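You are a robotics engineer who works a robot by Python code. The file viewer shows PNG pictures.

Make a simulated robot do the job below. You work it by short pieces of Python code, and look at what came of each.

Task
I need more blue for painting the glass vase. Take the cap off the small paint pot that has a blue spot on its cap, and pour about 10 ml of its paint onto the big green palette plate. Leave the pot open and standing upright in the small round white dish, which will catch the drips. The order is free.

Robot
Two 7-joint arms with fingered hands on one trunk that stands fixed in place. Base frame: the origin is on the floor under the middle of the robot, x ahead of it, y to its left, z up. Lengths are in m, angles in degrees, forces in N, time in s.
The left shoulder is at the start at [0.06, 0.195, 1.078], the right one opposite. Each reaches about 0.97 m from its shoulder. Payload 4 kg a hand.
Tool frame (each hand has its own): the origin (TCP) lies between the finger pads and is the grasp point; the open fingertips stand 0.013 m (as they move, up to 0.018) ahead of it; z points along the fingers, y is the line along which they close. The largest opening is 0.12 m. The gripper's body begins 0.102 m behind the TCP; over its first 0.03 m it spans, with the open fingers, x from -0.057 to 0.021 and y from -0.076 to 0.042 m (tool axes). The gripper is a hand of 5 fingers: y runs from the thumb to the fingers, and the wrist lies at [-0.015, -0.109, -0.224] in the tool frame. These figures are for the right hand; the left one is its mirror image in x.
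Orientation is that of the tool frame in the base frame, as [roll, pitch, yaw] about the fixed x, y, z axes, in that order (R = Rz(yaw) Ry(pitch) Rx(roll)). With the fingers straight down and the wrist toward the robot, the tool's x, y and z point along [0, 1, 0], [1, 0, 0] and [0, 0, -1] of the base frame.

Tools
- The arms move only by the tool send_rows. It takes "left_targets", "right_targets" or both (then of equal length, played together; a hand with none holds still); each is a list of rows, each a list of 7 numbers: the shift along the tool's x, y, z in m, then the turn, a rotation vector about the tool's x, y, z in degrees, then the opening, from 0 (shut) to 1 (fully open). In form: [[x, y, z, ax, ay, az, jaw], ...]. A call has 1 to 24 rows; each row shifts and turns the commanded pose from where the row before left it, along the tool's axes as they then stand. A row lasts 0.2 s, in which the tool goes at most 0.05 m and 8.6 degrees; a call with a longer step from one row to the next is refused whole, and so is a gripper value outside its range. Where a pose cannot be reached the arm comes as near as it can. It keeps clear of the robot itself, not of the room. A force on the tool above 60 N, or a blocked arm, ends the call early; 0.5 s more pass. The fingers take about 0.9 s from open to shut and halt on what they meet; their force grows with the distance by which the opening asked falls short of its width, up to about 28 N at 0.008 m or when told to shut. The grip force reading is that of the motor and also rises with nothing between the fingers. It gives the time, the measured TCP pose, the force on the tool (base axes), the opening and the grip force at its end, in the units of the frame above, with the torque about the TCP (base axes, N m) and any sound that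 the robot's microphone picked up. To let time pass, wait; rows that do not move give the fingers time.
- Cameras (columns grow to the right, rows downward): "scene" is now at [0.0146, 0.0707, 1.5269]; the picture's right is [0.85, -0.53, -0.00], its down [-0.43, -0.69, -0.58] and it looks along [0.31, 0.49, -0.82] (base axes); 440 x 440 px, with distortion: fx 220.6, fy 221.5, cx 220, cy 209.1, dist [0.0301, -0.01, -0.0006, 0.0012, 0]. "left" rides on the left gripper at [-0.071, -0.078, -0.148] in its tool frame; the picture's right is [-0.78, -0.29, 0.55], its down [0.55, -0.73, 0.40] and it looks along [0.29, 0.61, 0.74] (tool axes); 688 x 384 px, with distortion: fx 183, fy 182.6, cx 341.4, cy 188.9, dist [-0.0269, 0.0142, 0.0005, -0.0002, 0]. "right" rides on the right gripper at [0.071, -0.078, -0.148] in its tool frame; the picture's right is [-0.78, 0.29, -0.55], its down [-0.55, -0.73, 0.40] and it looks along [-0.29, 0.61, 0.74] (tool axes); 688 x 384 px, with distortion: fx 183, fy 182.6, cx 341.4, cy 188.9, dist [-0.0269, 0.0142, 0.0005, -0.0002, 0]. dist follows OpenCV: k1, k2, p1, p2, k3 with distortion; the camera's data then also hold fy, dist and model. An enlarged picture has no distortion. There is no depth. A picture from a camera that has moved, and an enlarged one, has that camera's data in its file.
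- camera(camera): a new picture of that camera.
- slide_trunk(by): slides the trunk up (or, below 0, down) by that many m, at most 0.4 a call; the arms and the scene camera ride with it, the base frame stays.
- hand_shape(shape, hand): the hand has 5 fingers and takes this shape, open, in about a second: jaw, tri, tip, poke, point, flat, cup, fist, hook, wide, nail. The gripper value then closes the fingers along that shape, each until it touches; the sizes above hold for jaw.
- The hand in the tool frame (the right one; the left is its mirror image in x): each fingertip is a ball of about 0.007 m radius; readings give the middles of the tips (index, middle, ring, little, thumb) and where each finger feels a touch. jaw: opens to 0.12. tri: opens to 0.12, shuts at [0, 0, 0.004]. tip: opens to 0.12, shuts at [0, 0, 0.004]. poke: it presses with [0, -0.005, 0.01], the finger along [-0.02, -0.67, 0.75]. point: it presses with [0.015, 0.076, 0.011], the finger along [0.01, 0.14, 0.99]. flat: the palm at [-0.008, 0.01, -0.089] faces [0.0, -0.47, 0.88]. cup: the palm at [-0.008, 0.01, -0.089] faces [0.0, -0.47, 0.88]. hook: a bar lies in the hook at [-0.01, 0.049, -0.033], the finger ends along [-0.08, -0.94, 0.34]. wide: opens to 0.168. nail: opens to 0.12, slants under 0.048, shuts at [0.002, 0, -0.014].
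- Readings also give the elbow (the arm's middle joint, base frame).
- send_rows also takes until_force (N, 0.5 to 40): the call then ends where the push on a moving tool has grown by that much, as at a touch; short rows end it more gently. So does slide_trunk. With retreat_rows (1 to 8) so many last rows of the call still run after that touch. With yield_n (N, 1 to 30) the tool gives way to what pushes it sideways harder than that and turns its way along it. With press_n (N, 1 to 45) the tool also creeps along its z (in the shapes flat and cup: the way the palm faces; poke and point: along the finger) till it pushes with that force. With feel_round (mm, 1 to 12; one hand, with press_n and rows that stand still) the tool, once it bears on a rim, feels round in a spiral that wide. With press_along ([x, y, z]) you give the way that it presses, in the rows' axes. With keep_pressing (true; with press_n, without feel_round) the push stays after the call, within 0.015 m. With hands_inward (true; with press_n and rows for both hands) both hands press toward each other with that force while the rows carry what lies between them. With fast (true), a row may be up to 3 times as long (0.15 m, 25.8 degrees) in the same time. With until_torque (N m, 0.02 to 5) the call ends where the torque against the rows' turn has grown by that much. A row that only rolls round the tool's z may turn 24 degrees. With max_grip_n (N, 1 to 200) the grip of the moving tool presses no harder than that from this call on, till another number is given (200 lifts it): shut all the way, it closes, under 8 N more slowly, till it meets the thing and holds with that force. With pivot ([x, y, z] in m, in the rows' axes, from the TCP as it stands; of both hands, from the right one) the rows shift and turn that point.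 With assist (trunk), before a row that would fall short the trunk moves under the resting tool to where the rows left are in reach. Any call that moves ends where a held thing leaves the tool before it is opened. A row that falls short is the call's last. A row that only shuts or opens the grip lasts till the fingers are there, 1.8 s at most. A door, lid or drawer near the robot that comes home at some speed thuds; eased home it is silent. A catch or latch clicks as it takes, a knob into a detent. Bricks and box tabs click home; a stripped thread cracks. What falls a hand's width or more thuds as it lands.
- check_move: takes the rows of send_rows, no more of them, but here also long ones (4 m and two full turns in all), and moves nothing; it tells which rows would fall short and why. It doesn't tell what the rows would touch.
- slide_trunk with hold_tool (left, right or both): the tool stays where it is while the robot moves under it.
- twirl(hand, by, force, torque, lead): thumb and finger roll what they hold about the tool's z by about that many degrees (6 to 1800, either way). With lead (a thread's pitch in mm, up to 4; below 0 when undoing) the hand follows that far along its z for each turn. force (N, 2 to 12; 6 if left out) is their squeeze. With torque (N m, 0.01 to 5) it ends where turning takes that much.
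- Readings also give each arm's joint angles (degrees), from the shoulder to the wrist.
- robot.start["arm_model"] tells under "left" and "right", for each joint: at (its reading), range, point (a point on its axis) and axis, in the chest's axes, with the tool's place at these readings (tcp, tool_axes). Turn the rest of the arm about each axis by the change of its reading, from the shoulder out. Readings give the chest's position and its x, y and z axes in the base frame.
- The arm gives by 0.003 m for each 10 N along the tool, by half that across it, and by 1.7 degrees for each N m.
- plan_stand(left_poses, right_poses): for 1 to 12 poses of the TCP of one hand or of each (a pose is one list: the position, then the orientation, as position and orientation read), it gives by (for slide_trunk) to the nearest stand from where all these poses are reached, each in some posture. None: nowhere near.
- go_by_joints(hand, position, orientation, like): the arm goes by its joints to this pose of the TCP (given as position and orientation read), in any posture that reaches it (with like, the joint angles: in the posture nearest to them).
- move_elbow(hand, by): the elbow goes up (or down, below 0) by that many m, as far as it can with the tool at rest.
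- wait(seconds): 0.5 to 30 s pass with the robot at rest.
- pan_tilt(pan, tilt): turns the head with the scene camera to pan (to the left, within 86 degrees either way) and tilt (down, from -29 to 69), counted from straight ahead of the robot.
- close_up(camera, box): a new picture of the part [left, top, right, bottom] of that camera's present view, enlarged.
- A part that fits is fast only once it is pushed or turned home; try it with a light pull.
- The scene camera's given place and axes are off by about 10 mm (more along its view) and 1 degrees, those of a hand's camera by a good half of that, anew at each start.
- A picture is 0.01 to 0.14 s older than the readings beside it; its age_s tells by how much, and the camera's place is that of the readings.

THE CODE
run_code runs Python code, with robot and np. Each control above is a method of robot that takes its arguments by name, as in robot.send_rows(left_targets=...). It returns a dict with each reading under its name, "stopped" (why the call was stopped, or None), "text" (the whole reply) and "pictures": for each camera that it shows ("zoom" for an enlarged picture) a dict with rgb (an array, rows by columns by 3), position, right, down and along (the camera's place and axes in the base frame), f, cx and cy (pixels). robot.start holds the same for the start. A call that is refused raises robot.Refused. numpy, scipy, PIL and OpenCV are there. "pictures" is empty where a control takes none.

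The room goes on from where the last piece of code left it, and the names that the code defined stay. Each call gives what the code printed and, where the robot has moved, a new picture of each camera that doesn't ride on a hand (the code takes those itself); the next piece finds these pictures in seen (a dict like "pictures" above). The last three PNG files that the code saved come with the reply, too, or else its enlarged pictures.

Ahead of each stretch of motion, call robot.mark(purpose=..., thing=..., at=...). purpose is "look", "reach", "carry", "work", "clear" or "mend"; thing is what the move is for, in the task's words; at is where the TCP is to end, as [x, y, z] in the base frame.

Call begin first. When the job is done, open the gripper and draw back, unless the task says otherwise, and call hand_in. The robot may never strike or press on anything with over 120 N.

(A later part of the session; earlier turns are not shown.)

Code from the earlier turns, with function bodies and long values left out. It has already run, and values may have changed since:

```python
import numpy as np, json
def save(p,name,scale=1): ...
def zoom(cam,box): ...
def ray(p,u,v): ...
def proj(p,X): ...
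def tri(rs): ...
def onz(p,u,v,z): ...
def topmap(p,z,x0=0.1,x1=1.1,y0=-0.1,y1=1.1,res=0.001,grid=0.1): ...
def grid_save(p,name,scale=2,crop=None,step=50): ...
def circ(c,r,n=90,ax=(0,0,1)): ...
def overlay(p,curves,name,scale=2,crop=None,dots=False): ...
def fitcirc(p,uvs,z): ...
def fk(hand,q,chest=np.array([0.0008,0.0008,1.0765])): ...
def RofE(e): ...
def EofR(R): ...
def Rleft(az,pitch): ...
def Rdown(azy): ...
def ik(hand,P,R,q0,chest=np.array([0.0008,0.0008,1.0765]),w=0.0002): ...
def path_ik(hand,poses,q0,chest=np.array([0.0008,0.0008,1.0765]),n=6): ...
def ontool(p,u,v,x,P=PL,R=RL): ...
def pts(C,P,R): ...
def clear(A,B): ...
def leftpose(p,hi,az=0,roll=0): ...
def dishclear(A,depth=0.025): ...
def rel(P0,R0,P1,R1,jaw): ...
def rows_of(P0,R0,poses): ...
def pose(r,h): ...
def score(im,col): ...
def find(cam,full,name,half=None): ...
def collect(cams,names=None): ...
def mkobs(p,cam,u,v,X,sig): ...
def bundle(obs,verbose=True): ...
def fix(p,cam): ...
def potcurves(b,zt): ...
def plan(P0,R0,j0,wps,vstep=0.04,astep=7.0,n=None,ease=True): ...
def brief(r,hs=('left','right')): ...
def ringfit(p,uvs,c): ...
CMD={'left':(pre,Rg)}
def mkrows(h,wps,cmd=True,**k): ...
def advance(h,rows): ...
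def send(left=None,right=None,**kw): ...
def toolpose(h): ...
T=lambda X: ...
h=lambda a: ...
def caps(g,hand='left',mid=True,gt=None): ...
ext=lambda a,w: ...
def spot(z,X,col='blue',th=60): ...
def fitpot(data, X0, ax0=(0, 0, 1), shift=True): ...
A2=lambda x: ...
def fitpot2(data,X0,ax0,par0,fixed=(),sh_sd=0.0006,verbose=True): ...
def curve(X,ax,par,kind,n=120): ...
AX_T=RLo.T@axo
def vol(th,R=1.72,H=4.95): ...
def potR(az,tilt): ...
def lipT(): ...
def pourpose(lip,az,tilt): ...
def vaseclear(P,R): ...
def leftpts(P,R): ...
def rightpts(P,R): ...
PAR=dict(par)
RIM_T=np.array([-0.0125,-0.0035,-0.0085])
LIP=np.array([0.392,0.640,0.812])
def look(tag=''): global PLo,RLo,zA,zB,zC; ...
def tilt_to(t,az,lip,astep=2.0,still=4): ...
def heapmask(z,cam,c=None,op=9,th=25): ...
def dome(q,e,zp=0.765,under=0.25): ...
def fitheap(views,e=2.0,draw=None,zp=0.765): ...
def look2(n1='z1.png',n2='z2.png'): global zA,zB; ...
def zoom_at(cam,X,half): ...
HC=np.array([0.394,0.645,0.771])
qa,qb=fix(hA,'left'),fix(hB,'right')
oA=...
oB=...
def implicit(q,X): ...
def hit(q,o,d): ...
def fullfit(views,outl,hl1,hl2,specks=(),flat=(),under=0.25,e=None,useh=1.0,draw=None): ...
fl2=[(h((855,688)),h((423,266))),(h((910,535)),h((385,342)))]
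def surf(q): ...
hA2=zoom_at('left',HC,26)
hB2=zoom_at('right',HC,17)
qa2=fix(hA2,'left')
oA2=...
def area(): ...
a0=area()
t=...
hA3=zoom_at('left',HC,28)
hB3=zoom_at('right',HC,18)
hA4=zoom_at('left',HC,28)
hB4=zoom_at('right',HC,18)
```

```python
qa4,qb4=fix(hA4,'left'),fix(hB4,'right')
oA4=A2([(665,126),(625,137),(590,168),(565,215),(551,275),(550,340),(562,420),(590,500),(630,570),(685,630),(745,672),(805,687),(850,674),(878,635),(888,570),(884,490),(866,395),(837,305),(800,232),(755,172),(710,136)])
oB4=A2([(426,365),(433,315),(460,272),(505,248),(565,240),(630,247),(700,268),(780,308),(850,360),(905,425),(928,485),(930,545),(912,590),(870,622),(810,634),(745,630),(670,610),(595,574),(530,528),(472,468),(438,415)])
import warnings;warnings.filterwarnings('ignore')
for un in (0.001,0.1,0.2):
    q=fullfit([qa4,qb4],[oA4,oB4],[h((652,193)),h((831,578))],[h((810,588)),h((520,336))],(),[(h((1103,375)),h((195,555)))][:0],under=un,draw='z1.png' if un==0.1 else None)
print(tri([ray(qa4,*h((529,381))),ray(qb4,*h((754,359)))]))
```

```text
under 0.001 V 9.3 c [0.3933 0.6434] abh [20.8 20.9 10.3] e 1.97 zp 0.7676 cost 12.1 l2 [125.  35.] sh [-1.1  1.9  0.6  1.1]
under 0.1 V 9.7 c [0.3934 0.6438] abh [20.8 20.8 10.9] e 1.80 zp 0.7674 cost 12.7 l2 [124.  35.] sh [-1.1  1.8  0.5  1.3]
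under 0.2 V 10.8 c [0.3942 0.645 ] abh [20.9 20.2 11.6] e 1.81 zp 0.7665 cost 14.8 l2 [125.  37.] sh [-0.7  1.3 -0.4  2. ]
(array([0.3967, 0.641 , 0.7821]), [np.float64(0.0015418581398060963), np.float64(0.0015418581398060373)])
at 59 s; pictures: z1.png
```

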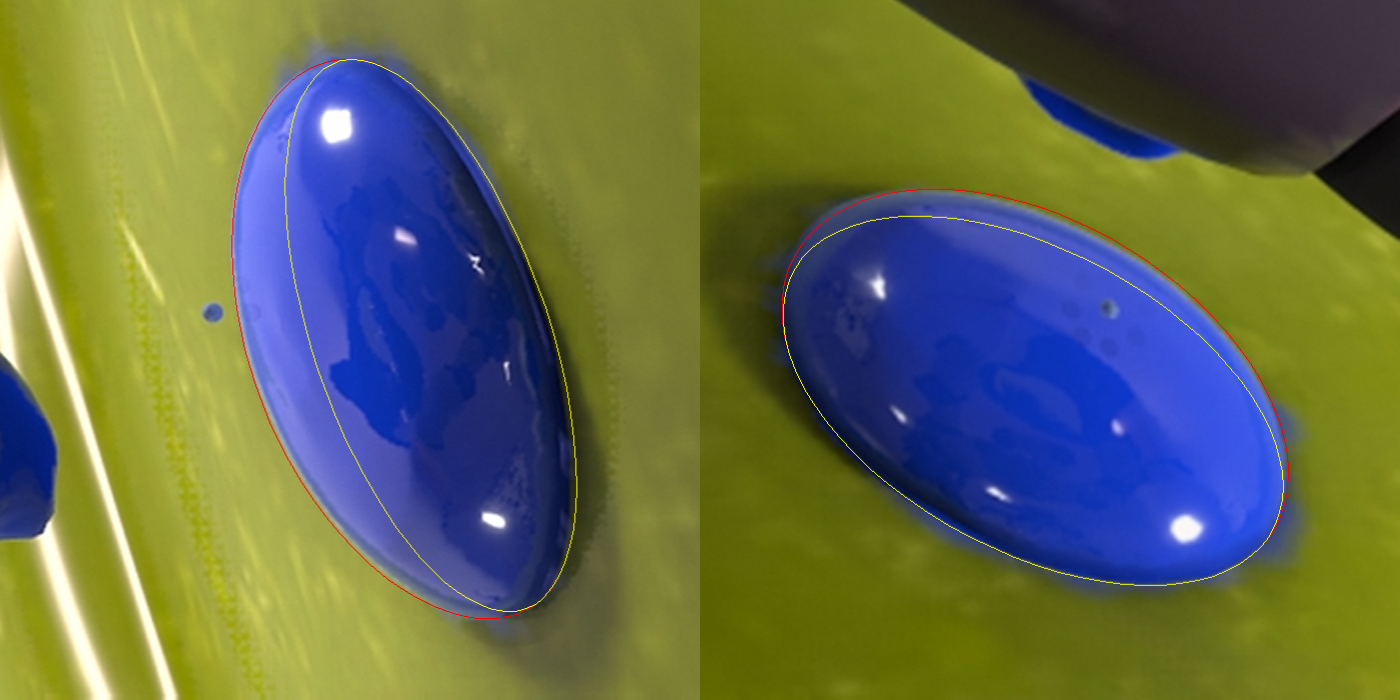

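```python
w=[pourpose([0.393,0.641,0.807],-111,85),pourpose([0.395,0.640,0.828],-106,48),pourpose([0.400,0.636,0.872],-98,10)]
robot.mark(purpose='work',thing='blue paint pot, tilt back over the plate',at=w[-1][0].tolist())
rows=mkrows('left',[(*x,0.0) for x in w],astep=6)
P,R=CMD['left'];print(len(rows),[vaseclear(a,b) for a,b,_ in plan(P,R,0,[(*x,0.0) for x in w],astep=6)][-5:],robot.check_move(left_targets=rows)['text'].split('\n')[0])
r=send(left=rows+[[0]*7]*3)
zo=zoom('left',[310,195,420,285]);save(zo,'z1.png',2)
zo3=zoom('right',[215,10,305,125]);save(zo3,'z2.png',2)
zo2=zoom('scene',[205,152,243,190]);save(zo2,'z3.png',2)
```

```text
20 [56, 53, 50, 48, 47] every row is in reach
t 64.0 stopped None
left [0.4049, 0.6593, 0.8623] [-177.2, 43.4, 85.7] F [0.0, 0.5, -0.3] T [0.02, -0.02, -0.01] gap 0.0215 grip 28.2 q [-97.1, -59.7, -121.0, 44.2, -9.0, 86.9, -42.8]
{'left_mean force': [0.18, 0.07, -0.33], 'left_fingertips': [[-0.009, 0.017, 0.0049], [0.0081, 0.0187, 0.0042], [0.0235, -0.0064, -0.0783], [0.0382, -0.0069, -0.0834], [0.0, -0.0256, 0.0039]], 'left_touch': [[-0.0092, 0.0135, 0.0031], [0.0082, 0.0152, 0.0047], None, None, [-0.0005, -0.0213, 0.0033]], 'right_mean force': [0.17, -0.41, 0.3], "left joints allow a turn about the tool's z of": [10.0, -140.0], 'chest position': [0.0032, 0.0035, 1.0792]}
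left cmd [0.4059 0.6574 0.8604] err mm [-1.   1.9  1.9] deg [ 0.1 -0.1 -0.5]
at 64 s; pictures: scene, z1.png, z2.png, z3.png
```

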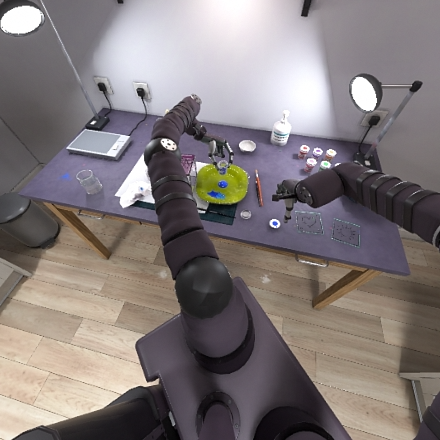

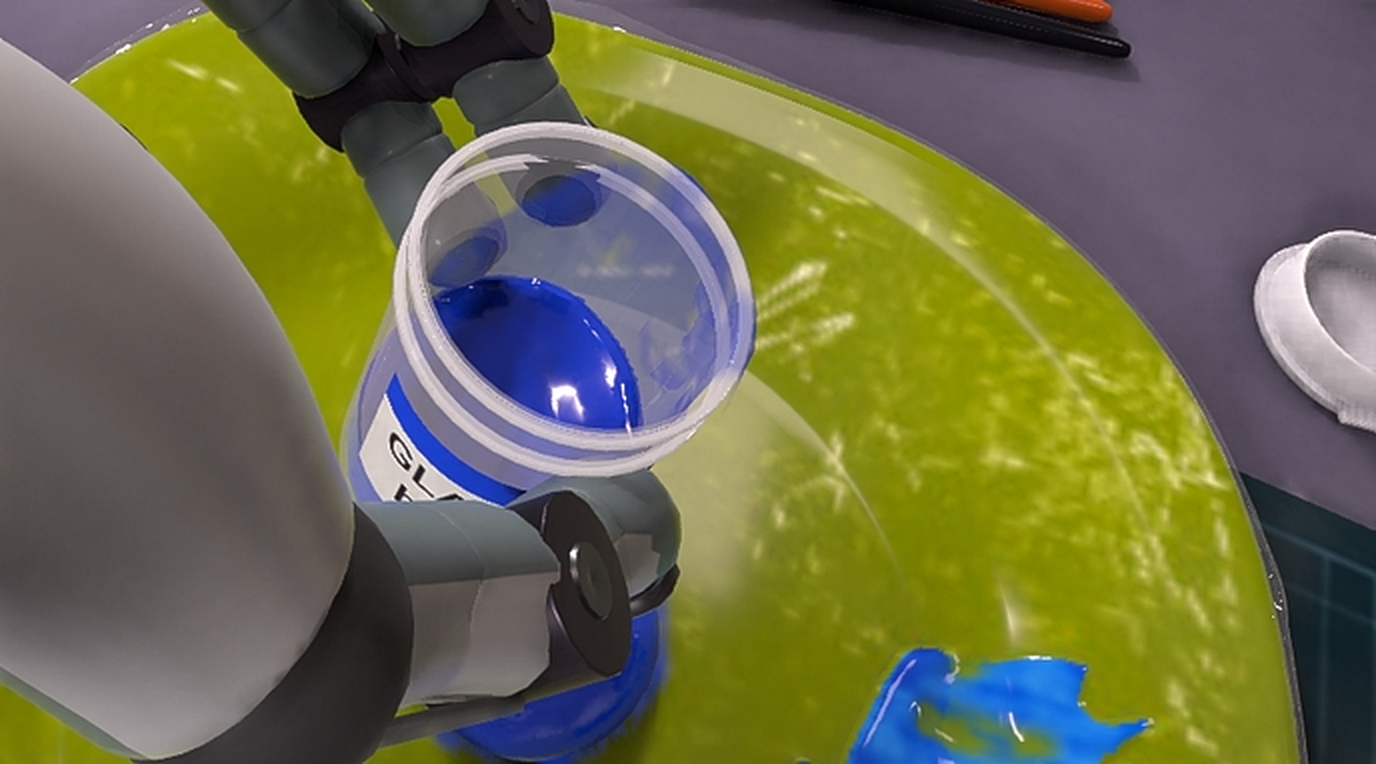

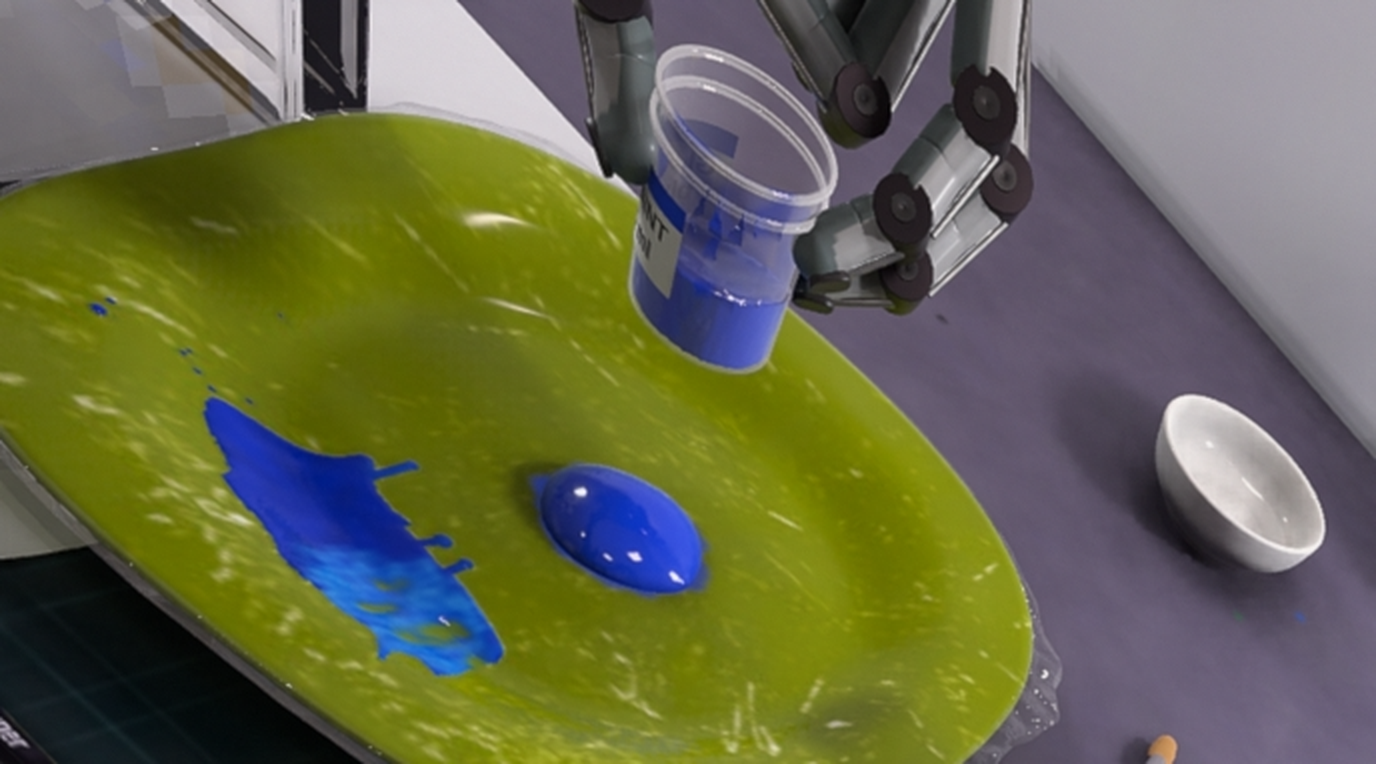

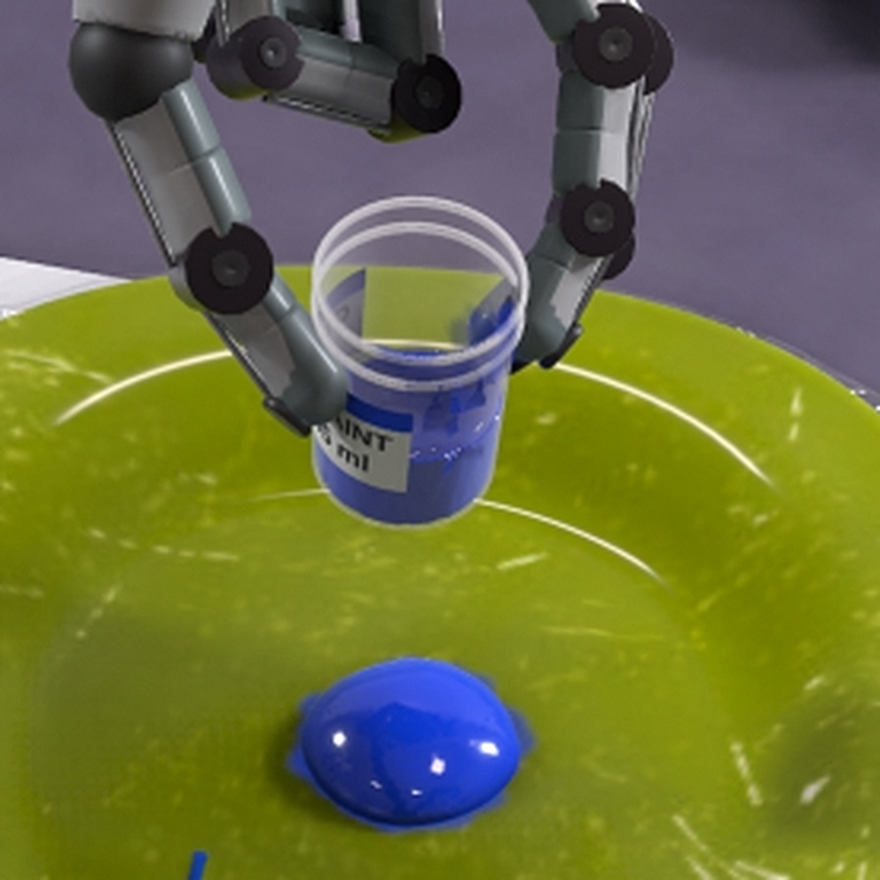

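```python
zo=zoom('left',[317,203,383,262]);save(zo,'z1.png',2)
zo3=zoom('right',[242,14,290,70]);save(zo3,'z2.png',2)
zo2=zoom('scene',[214,158,232,177]);save(zo2,'z3.png',2)
```

```text
at 64 s; pictures: z1.png, z2.png, z3.png
```

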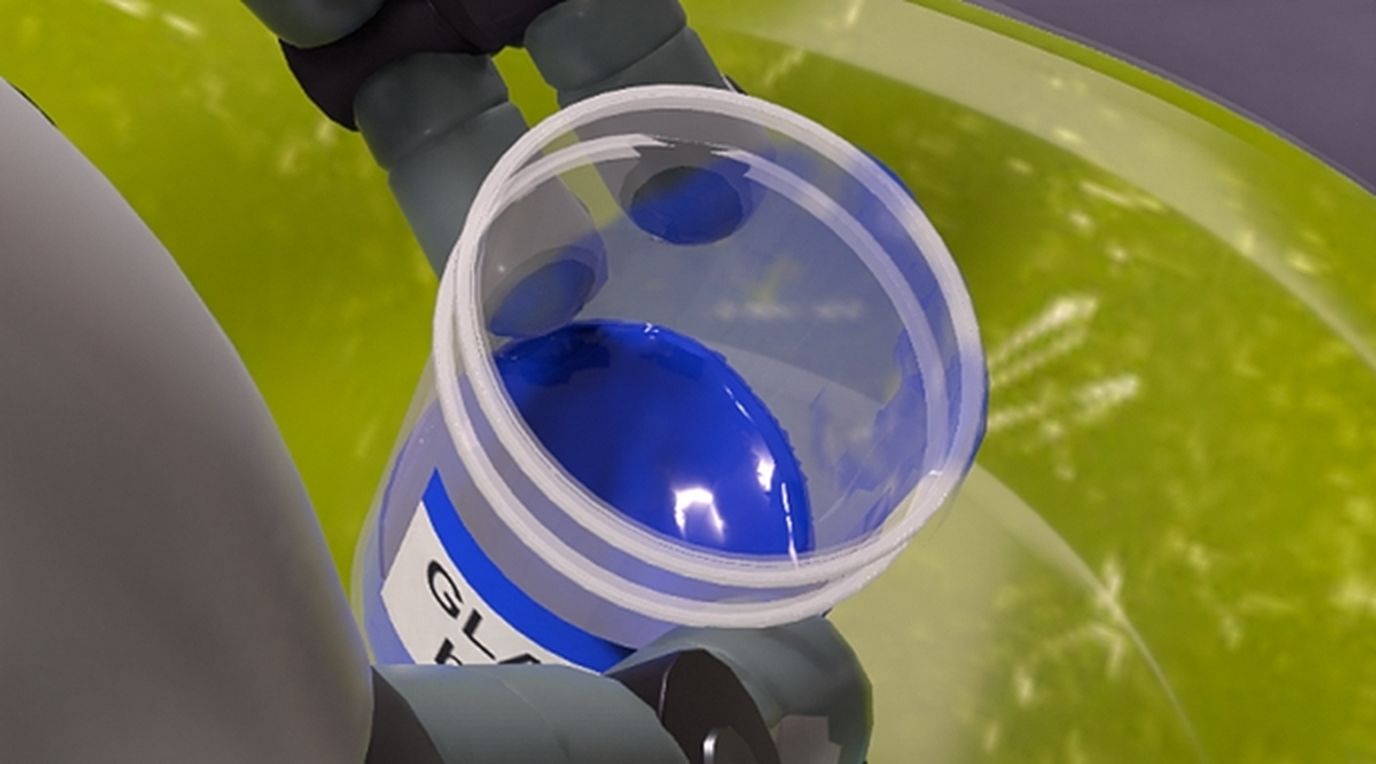

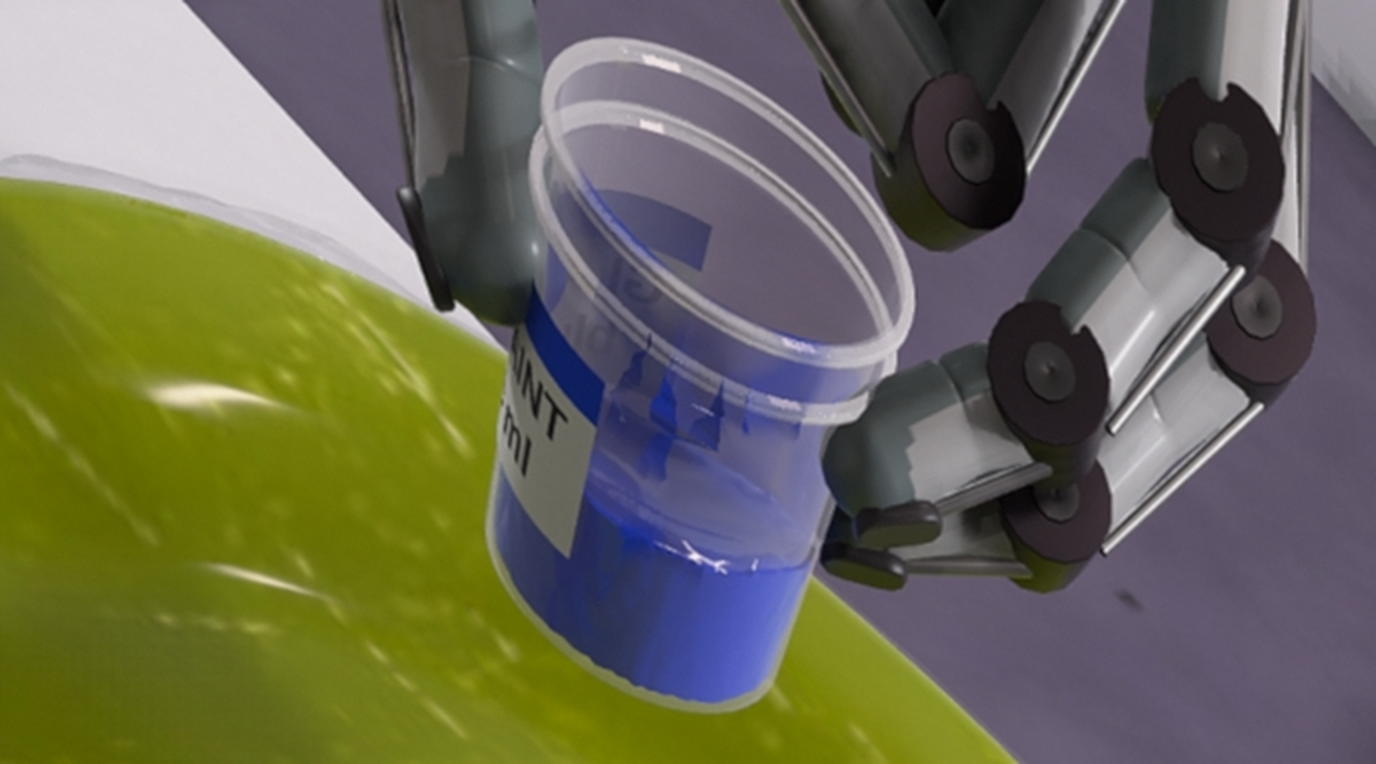

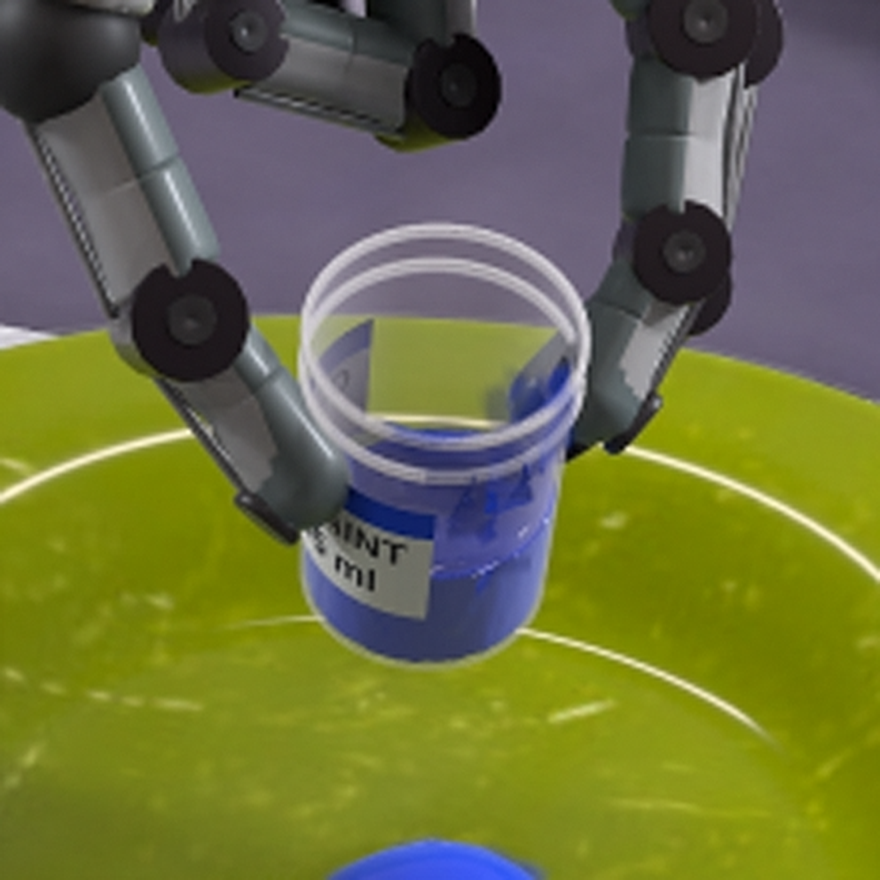

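```python
lo,ro,so=fix(zo,'left'),fix(zo3,'right'),fix(zo2,'scene')
PLo,RLo=toolpose('left')
data=[(lo,A2([(680,92),(600,102),(530,142),(482,205),(465,295),(487,375),(545,460),(625,527),(715,566),(800,571),(870,560),(945,495),(975,420),(973,340),(932,250),(852,165),(762,110)]),'lip'),
(lo,A2([(620,147),(550,166),(447,290),(445,360),(475,440),(540,523),(630,587),(720,614),(800,610),(935,450),(936,390),(912,315),(855,235),(785,180)]),'bead'),
(lo,A2([(505,345),(560,324),(610,319),(660,326),(720,354),(770,415),(803,480),(812,540),(410,445),(388,500)]),'liq'),
(ro,A2([(620,46),(575,55),(550,100),(570,165),(620,240),(700,305),(780,347),(850,360),(895,340),(906,295),(885,230),(830,165),(760,103),(690,63)]),'lip'),
(ro,A2([(620,110),(570,115),(538,160),(555,225),(600,295),(680,365),(770,405),(830,413),(700,138),(780,192),(850,265)]),'bead'),
(ro,A2([(492,520),(503,570),(550,630),(610,678),(680,706),(740,703),(768,680)]),'bot'),
(ro,A2([(590,492),(625,525),(670,548),(720,567),(770,572),(805,565)]),'liq'),
(so,A2([(440,229),(375,243),(325,283),(307,340),(325,393),(375,431),(440,445),(505,435),(560,398),(586,340),(565,280),(510,240)]),'lip'),
(so,A2([(440,263),(380,274),(500,275),(550,310),(330,435),(380,468),(440,478),(500,469),(550,437)]),'bead'),
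(so,A2([(304,585),(325,630),(370,658),(425,666),(480,654),(525,622)]),'bot'),
(so,A2([(385,427),(420,425),(460,429),(440,572),(480,571),(520,553),(548,525)]),'liq')]
p1=dict(PAR,dl=0.033,nx=0,ny=0)
Xo,axo,par2=fitpot2(data,PLo+RLo@RIM_T,RLo@AX_T,p1,fixed=('rl','db','rb','H','r0','ri'),sh_sd=0.0015)
print('rim',RLo.T@(Xo-PLo),RIM_T,'ax',RLo.T@axo,AX_T,'tilt',np.degrees(np.arccos(axo[2])))
print('poured',np.pi*1.72**2*(par2['dl']-PAR['dl'])*100)
hS=zoom_at('scene',HC,11);hB5=zoom_at('right',HC,18)
save(hS,'z1.png',2);save(hB5,'z2.png',2)
overlay(lo,[curve(Xo,axo,par2,k) for k in('lip','bead','bot','liq')],'z3.png');
```

```text
X [0.4035 0.6529 0.877 ] ax [-0.0112 -0.1118  0.9937] {'rl': 19.19, 'db': 6.78, 'rb': 19.08, 'H': 49.81, 'r0': 17.3, 'dl': 34.17, 'ri': 17.42, 'nx': -1.8, 'ny': 8.03} rms 1.61 shift [-1.2166  0.6741 -1.1624 -1.5382 -2.6215 -1.2975]
rim [-0.0131 -0.003  -0.0086] [-0.0125 -0.0035 -0.0085] ax [-0.7657 -0.0351 -0.6423] [-0.8038 -0.0432 -0.5934] tilt 6.452178843878054
poured 11.52616477290349
at 64 s; pictures: z1.png, z2.png, z3.png
```

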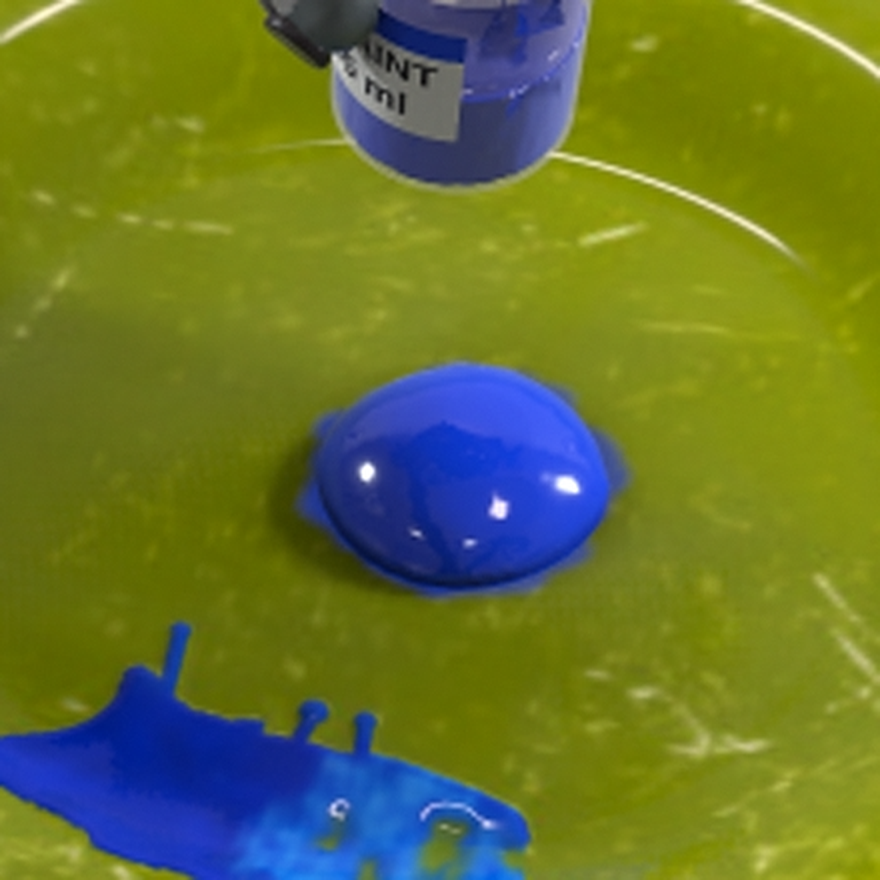

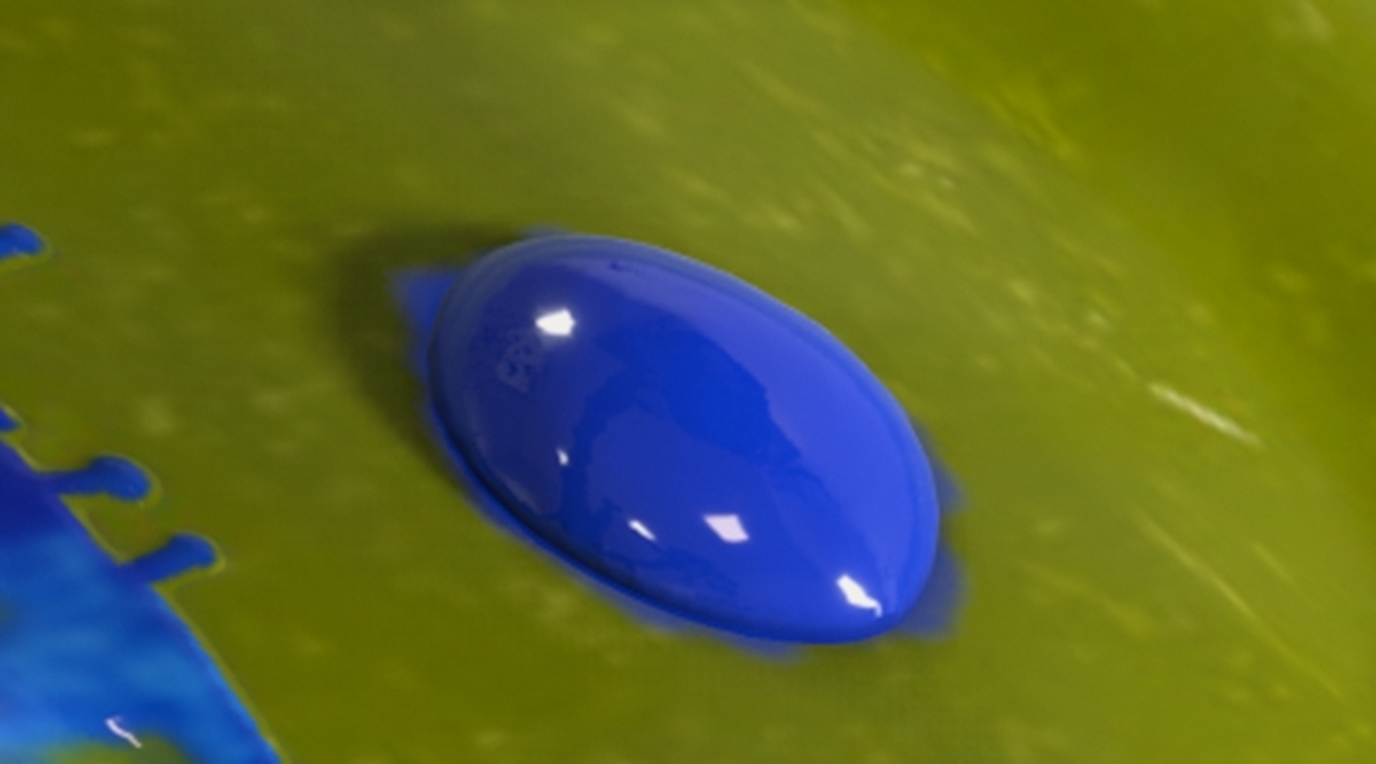

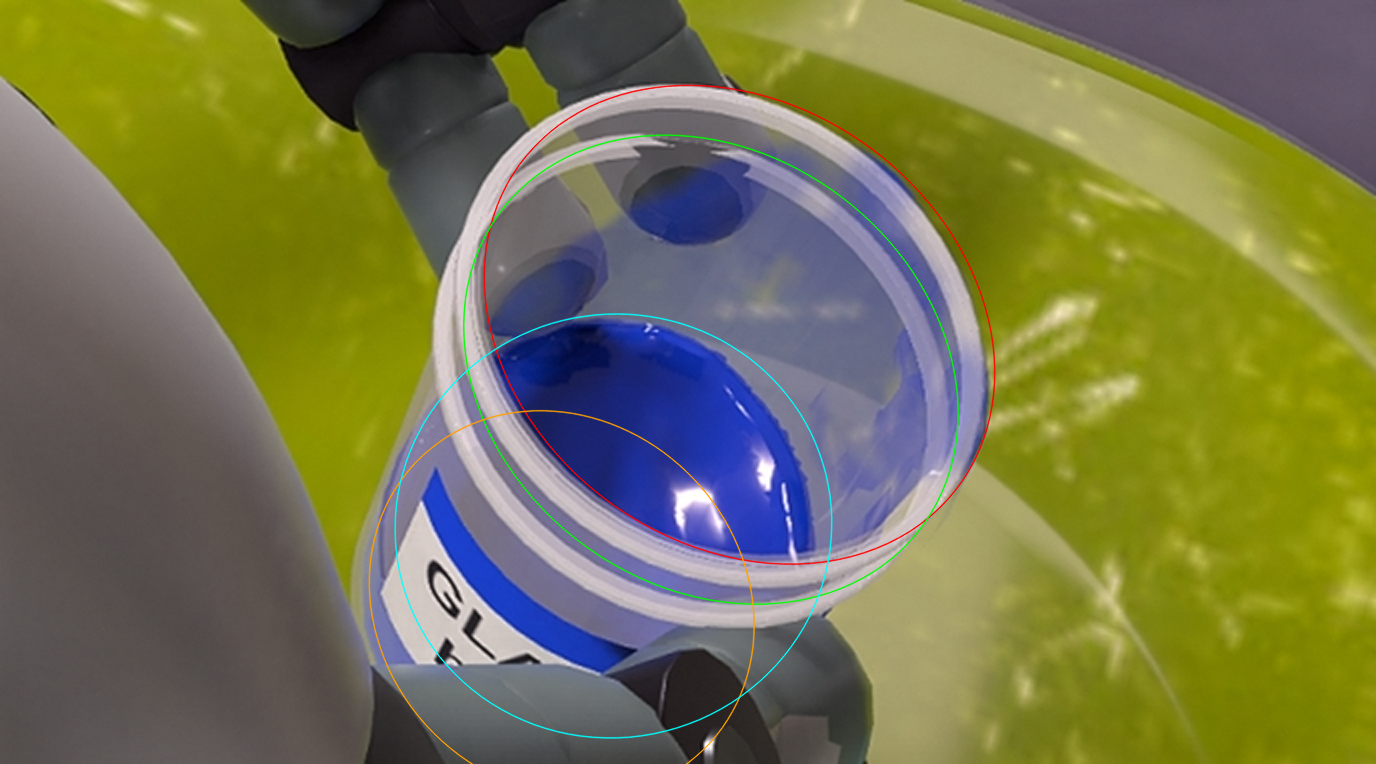

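```python
AX_T=RLo.T@axo;RIM_T=np.array([-0.0128,-0.0032,-0.0088])
def botT(): return RIM_T-0.0505*AX_T
def standpose(bot,az,tilt=0):
    R=potR(az,tilt);return np.array(bot)-R@botT(),R
DISH=np.array([0.637,0.787]);AZD=-25
w=[standpose([0.52,0.725,0.835],-62),standpose([0.622,0.780,0.820],-30),standpose([*DISH,0.800],AZD)]
P,R=CMD['left'];pl=plan(P,R,0,[(*x,0.0) for x in w],vstep=0.026,astep=6)
rows=rows_of(P,R,pl)
print(len(rows),[vaseclear(a,b) for a,b,_ in pl])
c=robot.check_move(left_targets=rows+rows_of(*w[-1],[(*standpose([*DISH,0.762],AZD),0)]));print(c['text'].split('\n')[0])
if c['text'].startswith('every') and min(vaseclear(a,b) for a,b,_ in pl)>25:
    robot.mark(purpose='carry',thing='open paint pot to the small round white dish',at=w[-1][0].tolist())
    r=send(left=rows)
    zo=zoom('left',[285,195,420,305]);save(zo,'z1.png',2)
    zo3=zoom_at('right',[*DISH,0.81],22);save(zo3,'z2.png',2)
    zo2=zoom_at('scene',[*DISH,0.81],18);save(zo2,'z3.png',2)
```

```text
15 [49, 54, 60, 66, 72, 78, 82, 85, 88, 90, 91, 93, 97, 95, 94]
every row is in reach
t 68.8 stopped None
left [0.6364, 0.7889, 0.8401] [-176.9, 50.1, 158.8] F [0.5, -0.6, 0.0] T [0.01, 0.01, 0.03] gap 0.0214 grip 28.0 q [-110.1, -61.4, -134.0, 48.6, -16.3, 16.9, 19.1]
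{'left_fingertips': [[-0.009, 0.017, 0.0049], [0.0081, 0.0187, 0.0042], [0.0235, -0.0064, -0.0783], [0.0382, -0.0069, -0.0834], [0.0, -0.0256, 0.0039]], 'left_touch': [[-0.0091, 0.0137, 0.0031], [0.0078, 0.0149, 0.0048], None, None, [0.0009, -0.0206, 0.0028]], "left joints allow a turn about the tool's z of": [30.0, -10.0], 'chest position': [0.0021, 0.0025, 1.0794]}
left cmd [0.6367 0.79   0.8349] err mm [-0.3 -1.1  5.2] deg [-0.  -0.1 -0.3]
at 69 s; pictures: scene, z1.png, z2.png, z3.png
```

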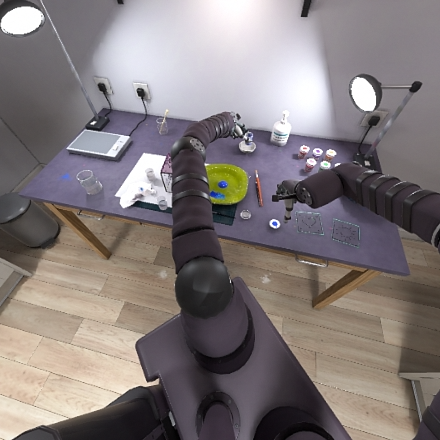

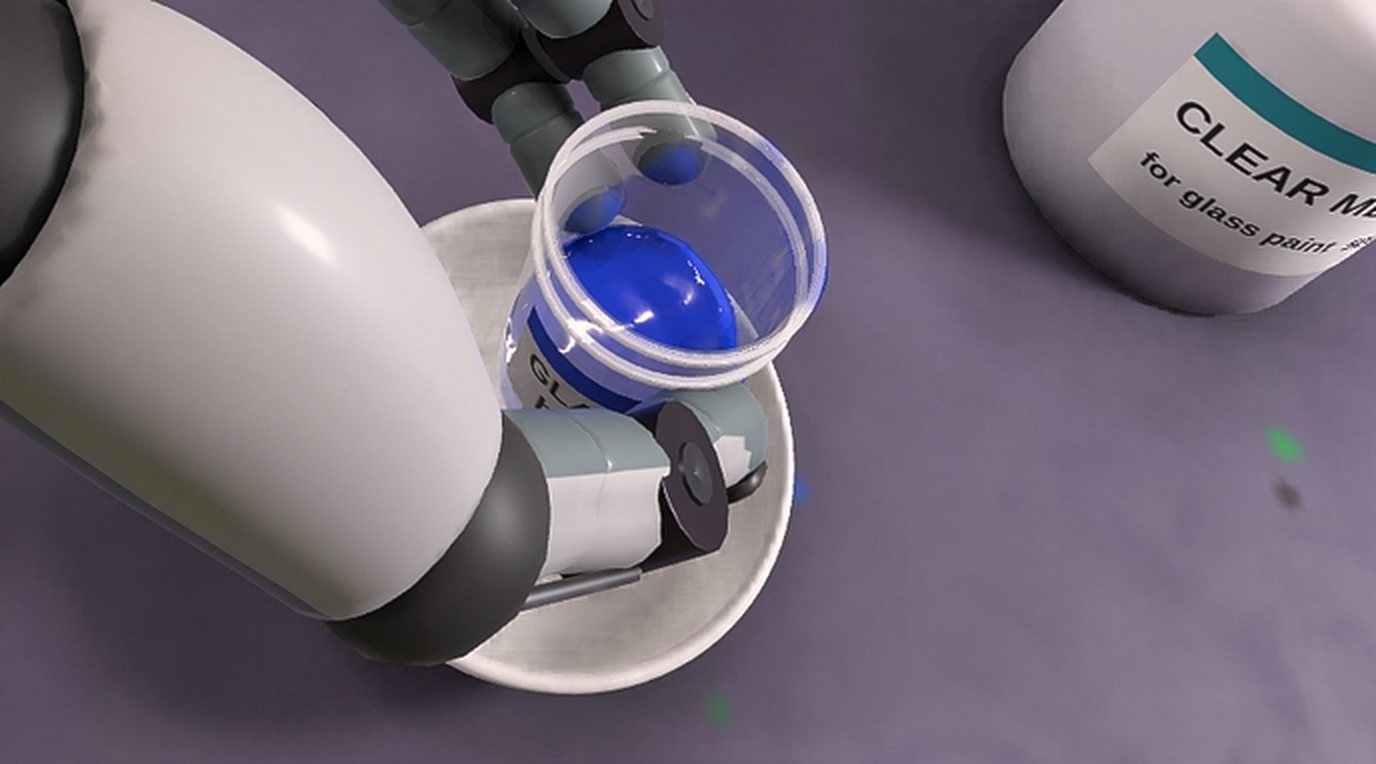

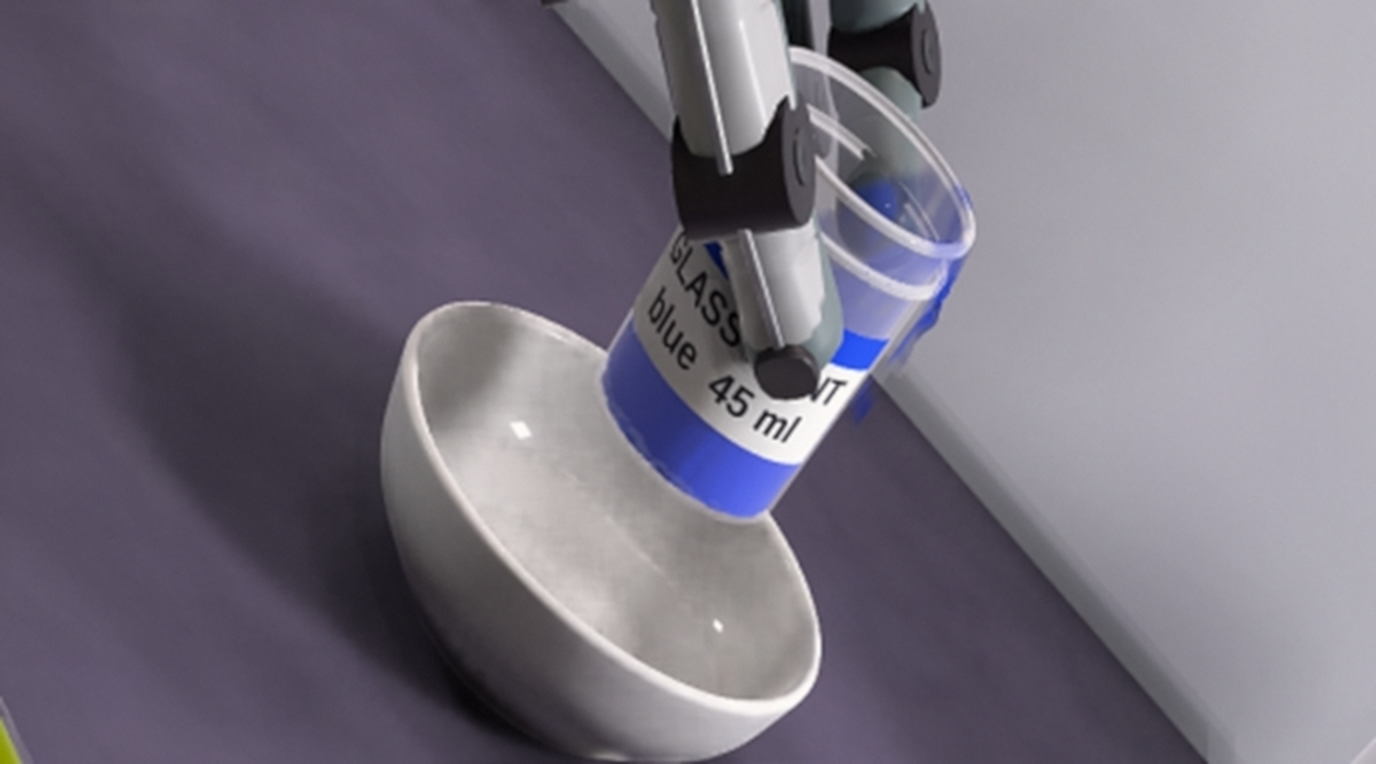

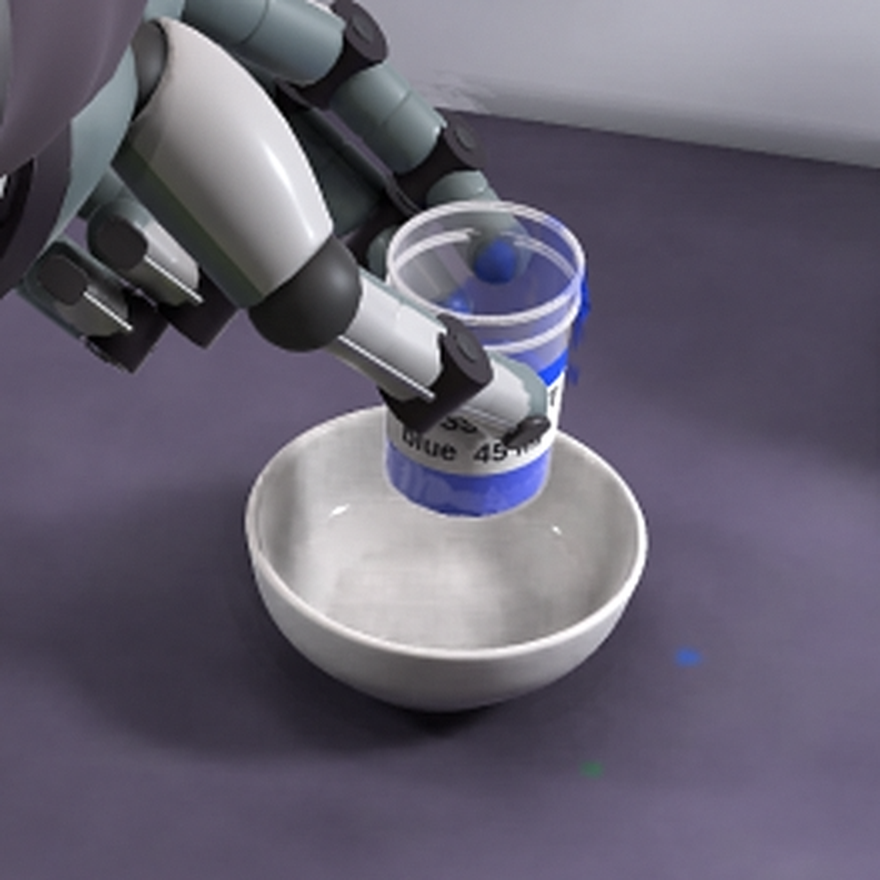

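```python
lo,ro,so=fix(zo,'left'),fix(zo3,'right'),fix(zo2,'scene')
PLo,RLo=toolpose('left')
_curve=curve
def curve(X,ax,par,kind,n=120):
    if kind=='dish': return circ([par['dx'],par['dy'],par['dz']],par['dr'],n)
    return _curve(X,ax,par,kind,n)
data=[(lo,A2([(655,105),(600,118),(560,160),(545,225),(565,285),(615,335),(680,360),(740,357),(795,325),(822,270),(810,205),(765,145),(710,113)]),'lip'),
(lo,A2([(535,250),(555,305),(600,355),(660,381),(720,383),(795,250),(775,195),(630,133)]),'bead'),
(lo,A2([(430,228),(470,210),(520,203),(775,380),(790,440),(787,510),(762,585),(715,642),(650,678),(580,690),(510,683),(460,665)]),'dish'),
(ro,A2([(800,50),(850,75),(905,120),(950,175),(972,220),(955,250),(915,245),(870,215),(830,178)]),'lip'),
(ro,A2([(602,380),(615,420),(655,465),(700,502),(740,520),(765,516)]),'bot'),
(ro,A2([(470,303),(430,318),(410,365),(422,430),(465,510),(530,590),(610,660),(690,702),(750,709),(800,690),(818,645),(808,590),(785,545),(600,350),(540,318)]),'dish'),
(so,A2([(480,203),(425,215),(392,250),(395,285),(470,320),(520,318),(565,298),(582,262),(565,228),(525,208)]),'lip'),
(so,A2([(388,475),(410,503),(445,516),(485,517),(520,508),(545,488)]),'bot'),
(so,A2([(370,409),(310,433),(265,475),(249,525),(265,578),(315,622),(390,650),(470,657),(550,641),(612,602),(643,545),(633,495),(595,452),(565,433)]),'dish')]
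p1=dict(PAR,dx=0.637,dy=0.787,dz=0.788,dr=0.041)
Xo,axo,par3=fitpot2(data,PLo+RLo@RIM_T,RLo@AX_T,p1,fixed=tuple(PAR),sh_sd=0.0015)
bot=Xo-0.0505*axo
print('rim',RLo.T@(Xo-PLo),'ax',RLo.T@axo,AX_T,'tilt',np.degrees(np.arccos(axo[2])))
print('bottom',bot,'dish - bottom',np.array([par3['dx'],par3['dy'],par3['dz']])-bot,PLo)
```

```text
X [0.6366 0.7878 0.8536] ax [-0.0332  0.0132  0.9994] {'rl': 19.19, 'db': 6.78, 'rb': 19.08, 'H': 49.81, 'r0': 17.3, 'dl': 21.77, 'ri': 17.42, 'nx': 1.48, 'ny': 9.79, 'dx': 635.74, 'dy': 788.71, 'dz': 787.46, 'dr': 41.88} rms 1.53 shift [0.5987 1.1344 1.0472 1.5859 1.6402 0.624 ]
rim [-0.0115 -0.0024 -0.0106] ax [-0.7449 -0.037  -0.6662] [-0.7657 -0.0351 -0.6423] tilt 2.046190725002405
bottom [0.6383 0.7872 0.8031] dish - bottom [-0.0025  0.0015 -0.0156] [0.638  0.7892 0.8378]
at 69 s; pictures: none, as the robot has not moved
```

```python
AXnew=RLo.T@axo;AXnew=(AXnew*0.8+AX_T*0.2);AXnew/=np.linalg.norm(AXnew)
P,R=CMD['left'];b_cmd=P+R@botT()
AX_T=AXnew;RIM_T=np.array([-0.012,-0.0027,-0.010])
b_cmd=P+R@botT()
latD=np.array([-np.sin(np.radians(AZD)),np.cos(np.radians(AZD)),0])
bt=b_cmd+np.array([-0.0025,0.0015,0])-0.001*latD
w1=standpose(bt-[0,0,0.018],AZD);w2=standpose(bt-[0,0,0.030],AZD)
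rows=mkrows('left',[(*w1,0.0),(*w2,0.0)],n=6,ease=False)
dn=list(w2[1].T@np.array([0,0,-0.002]))
rows+=[[float(v) for v in dn]+[0,0,0,0]]*8
robot.mark(purpose='carry',thing='open paint pot into the small round white dish',at=(w2[0]-[0,0,0.007]).tolist())
r=send(left=rows,until_force=2.2)
zo=zoom('left',[285,195,420,305]);save(zo,'z1.png',2)
zo3=zoom_at('right',[*DISH,0.795],20);save(zo3,'z2.png',2)
zo2=zoom_at('scene',[*DISH,0.795],16);save(zo2,'z3.png',2)
```

```text
t 71.7 stopped stopped in row 12 (left hand): the force on the tool changed by as much as was asked; the commanded pose now lies on the row's line, as far along as the tool got
left [0.6352, 0.7906, 0.803] [-176.9, 48.8, 158.7] F [-0.4, 0.1, 1.4] T [0.0, 0.03, -0.01] gap 0.0214 grip 27.8 q [-110.8, -65.6, -133.6, 45.3, -18.4, 16.7, 17.7]
{'left_fingertips': [[-0.009, 0.017, 0.0049], [0.0081, 0.0187, 0.0042], [0.0235, -0.0064, -0.0783], [0.0382, -0.0069, -0.0834], [0.0, -0.0256, 0.0039]], 'left_touch': [[-0.0087, 0.0138, 0.0032], [0.0082, 0.0158, 0.0044], None, None, [-0.0002, -0.0215, 0.0032]], "left joints allow a turn about the tool's z of": [30.0, -10.0], 'chest position': [0.002, 0.0024, 1.0793], 'stopped in row 12 (left hand)': "the force on the tool changed by as much as was asked; the commanded pose now lies on the row's line, as far along as the tool got"}
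at 72 s; pictures: scene, z1.png, z2.png, z3.png
```

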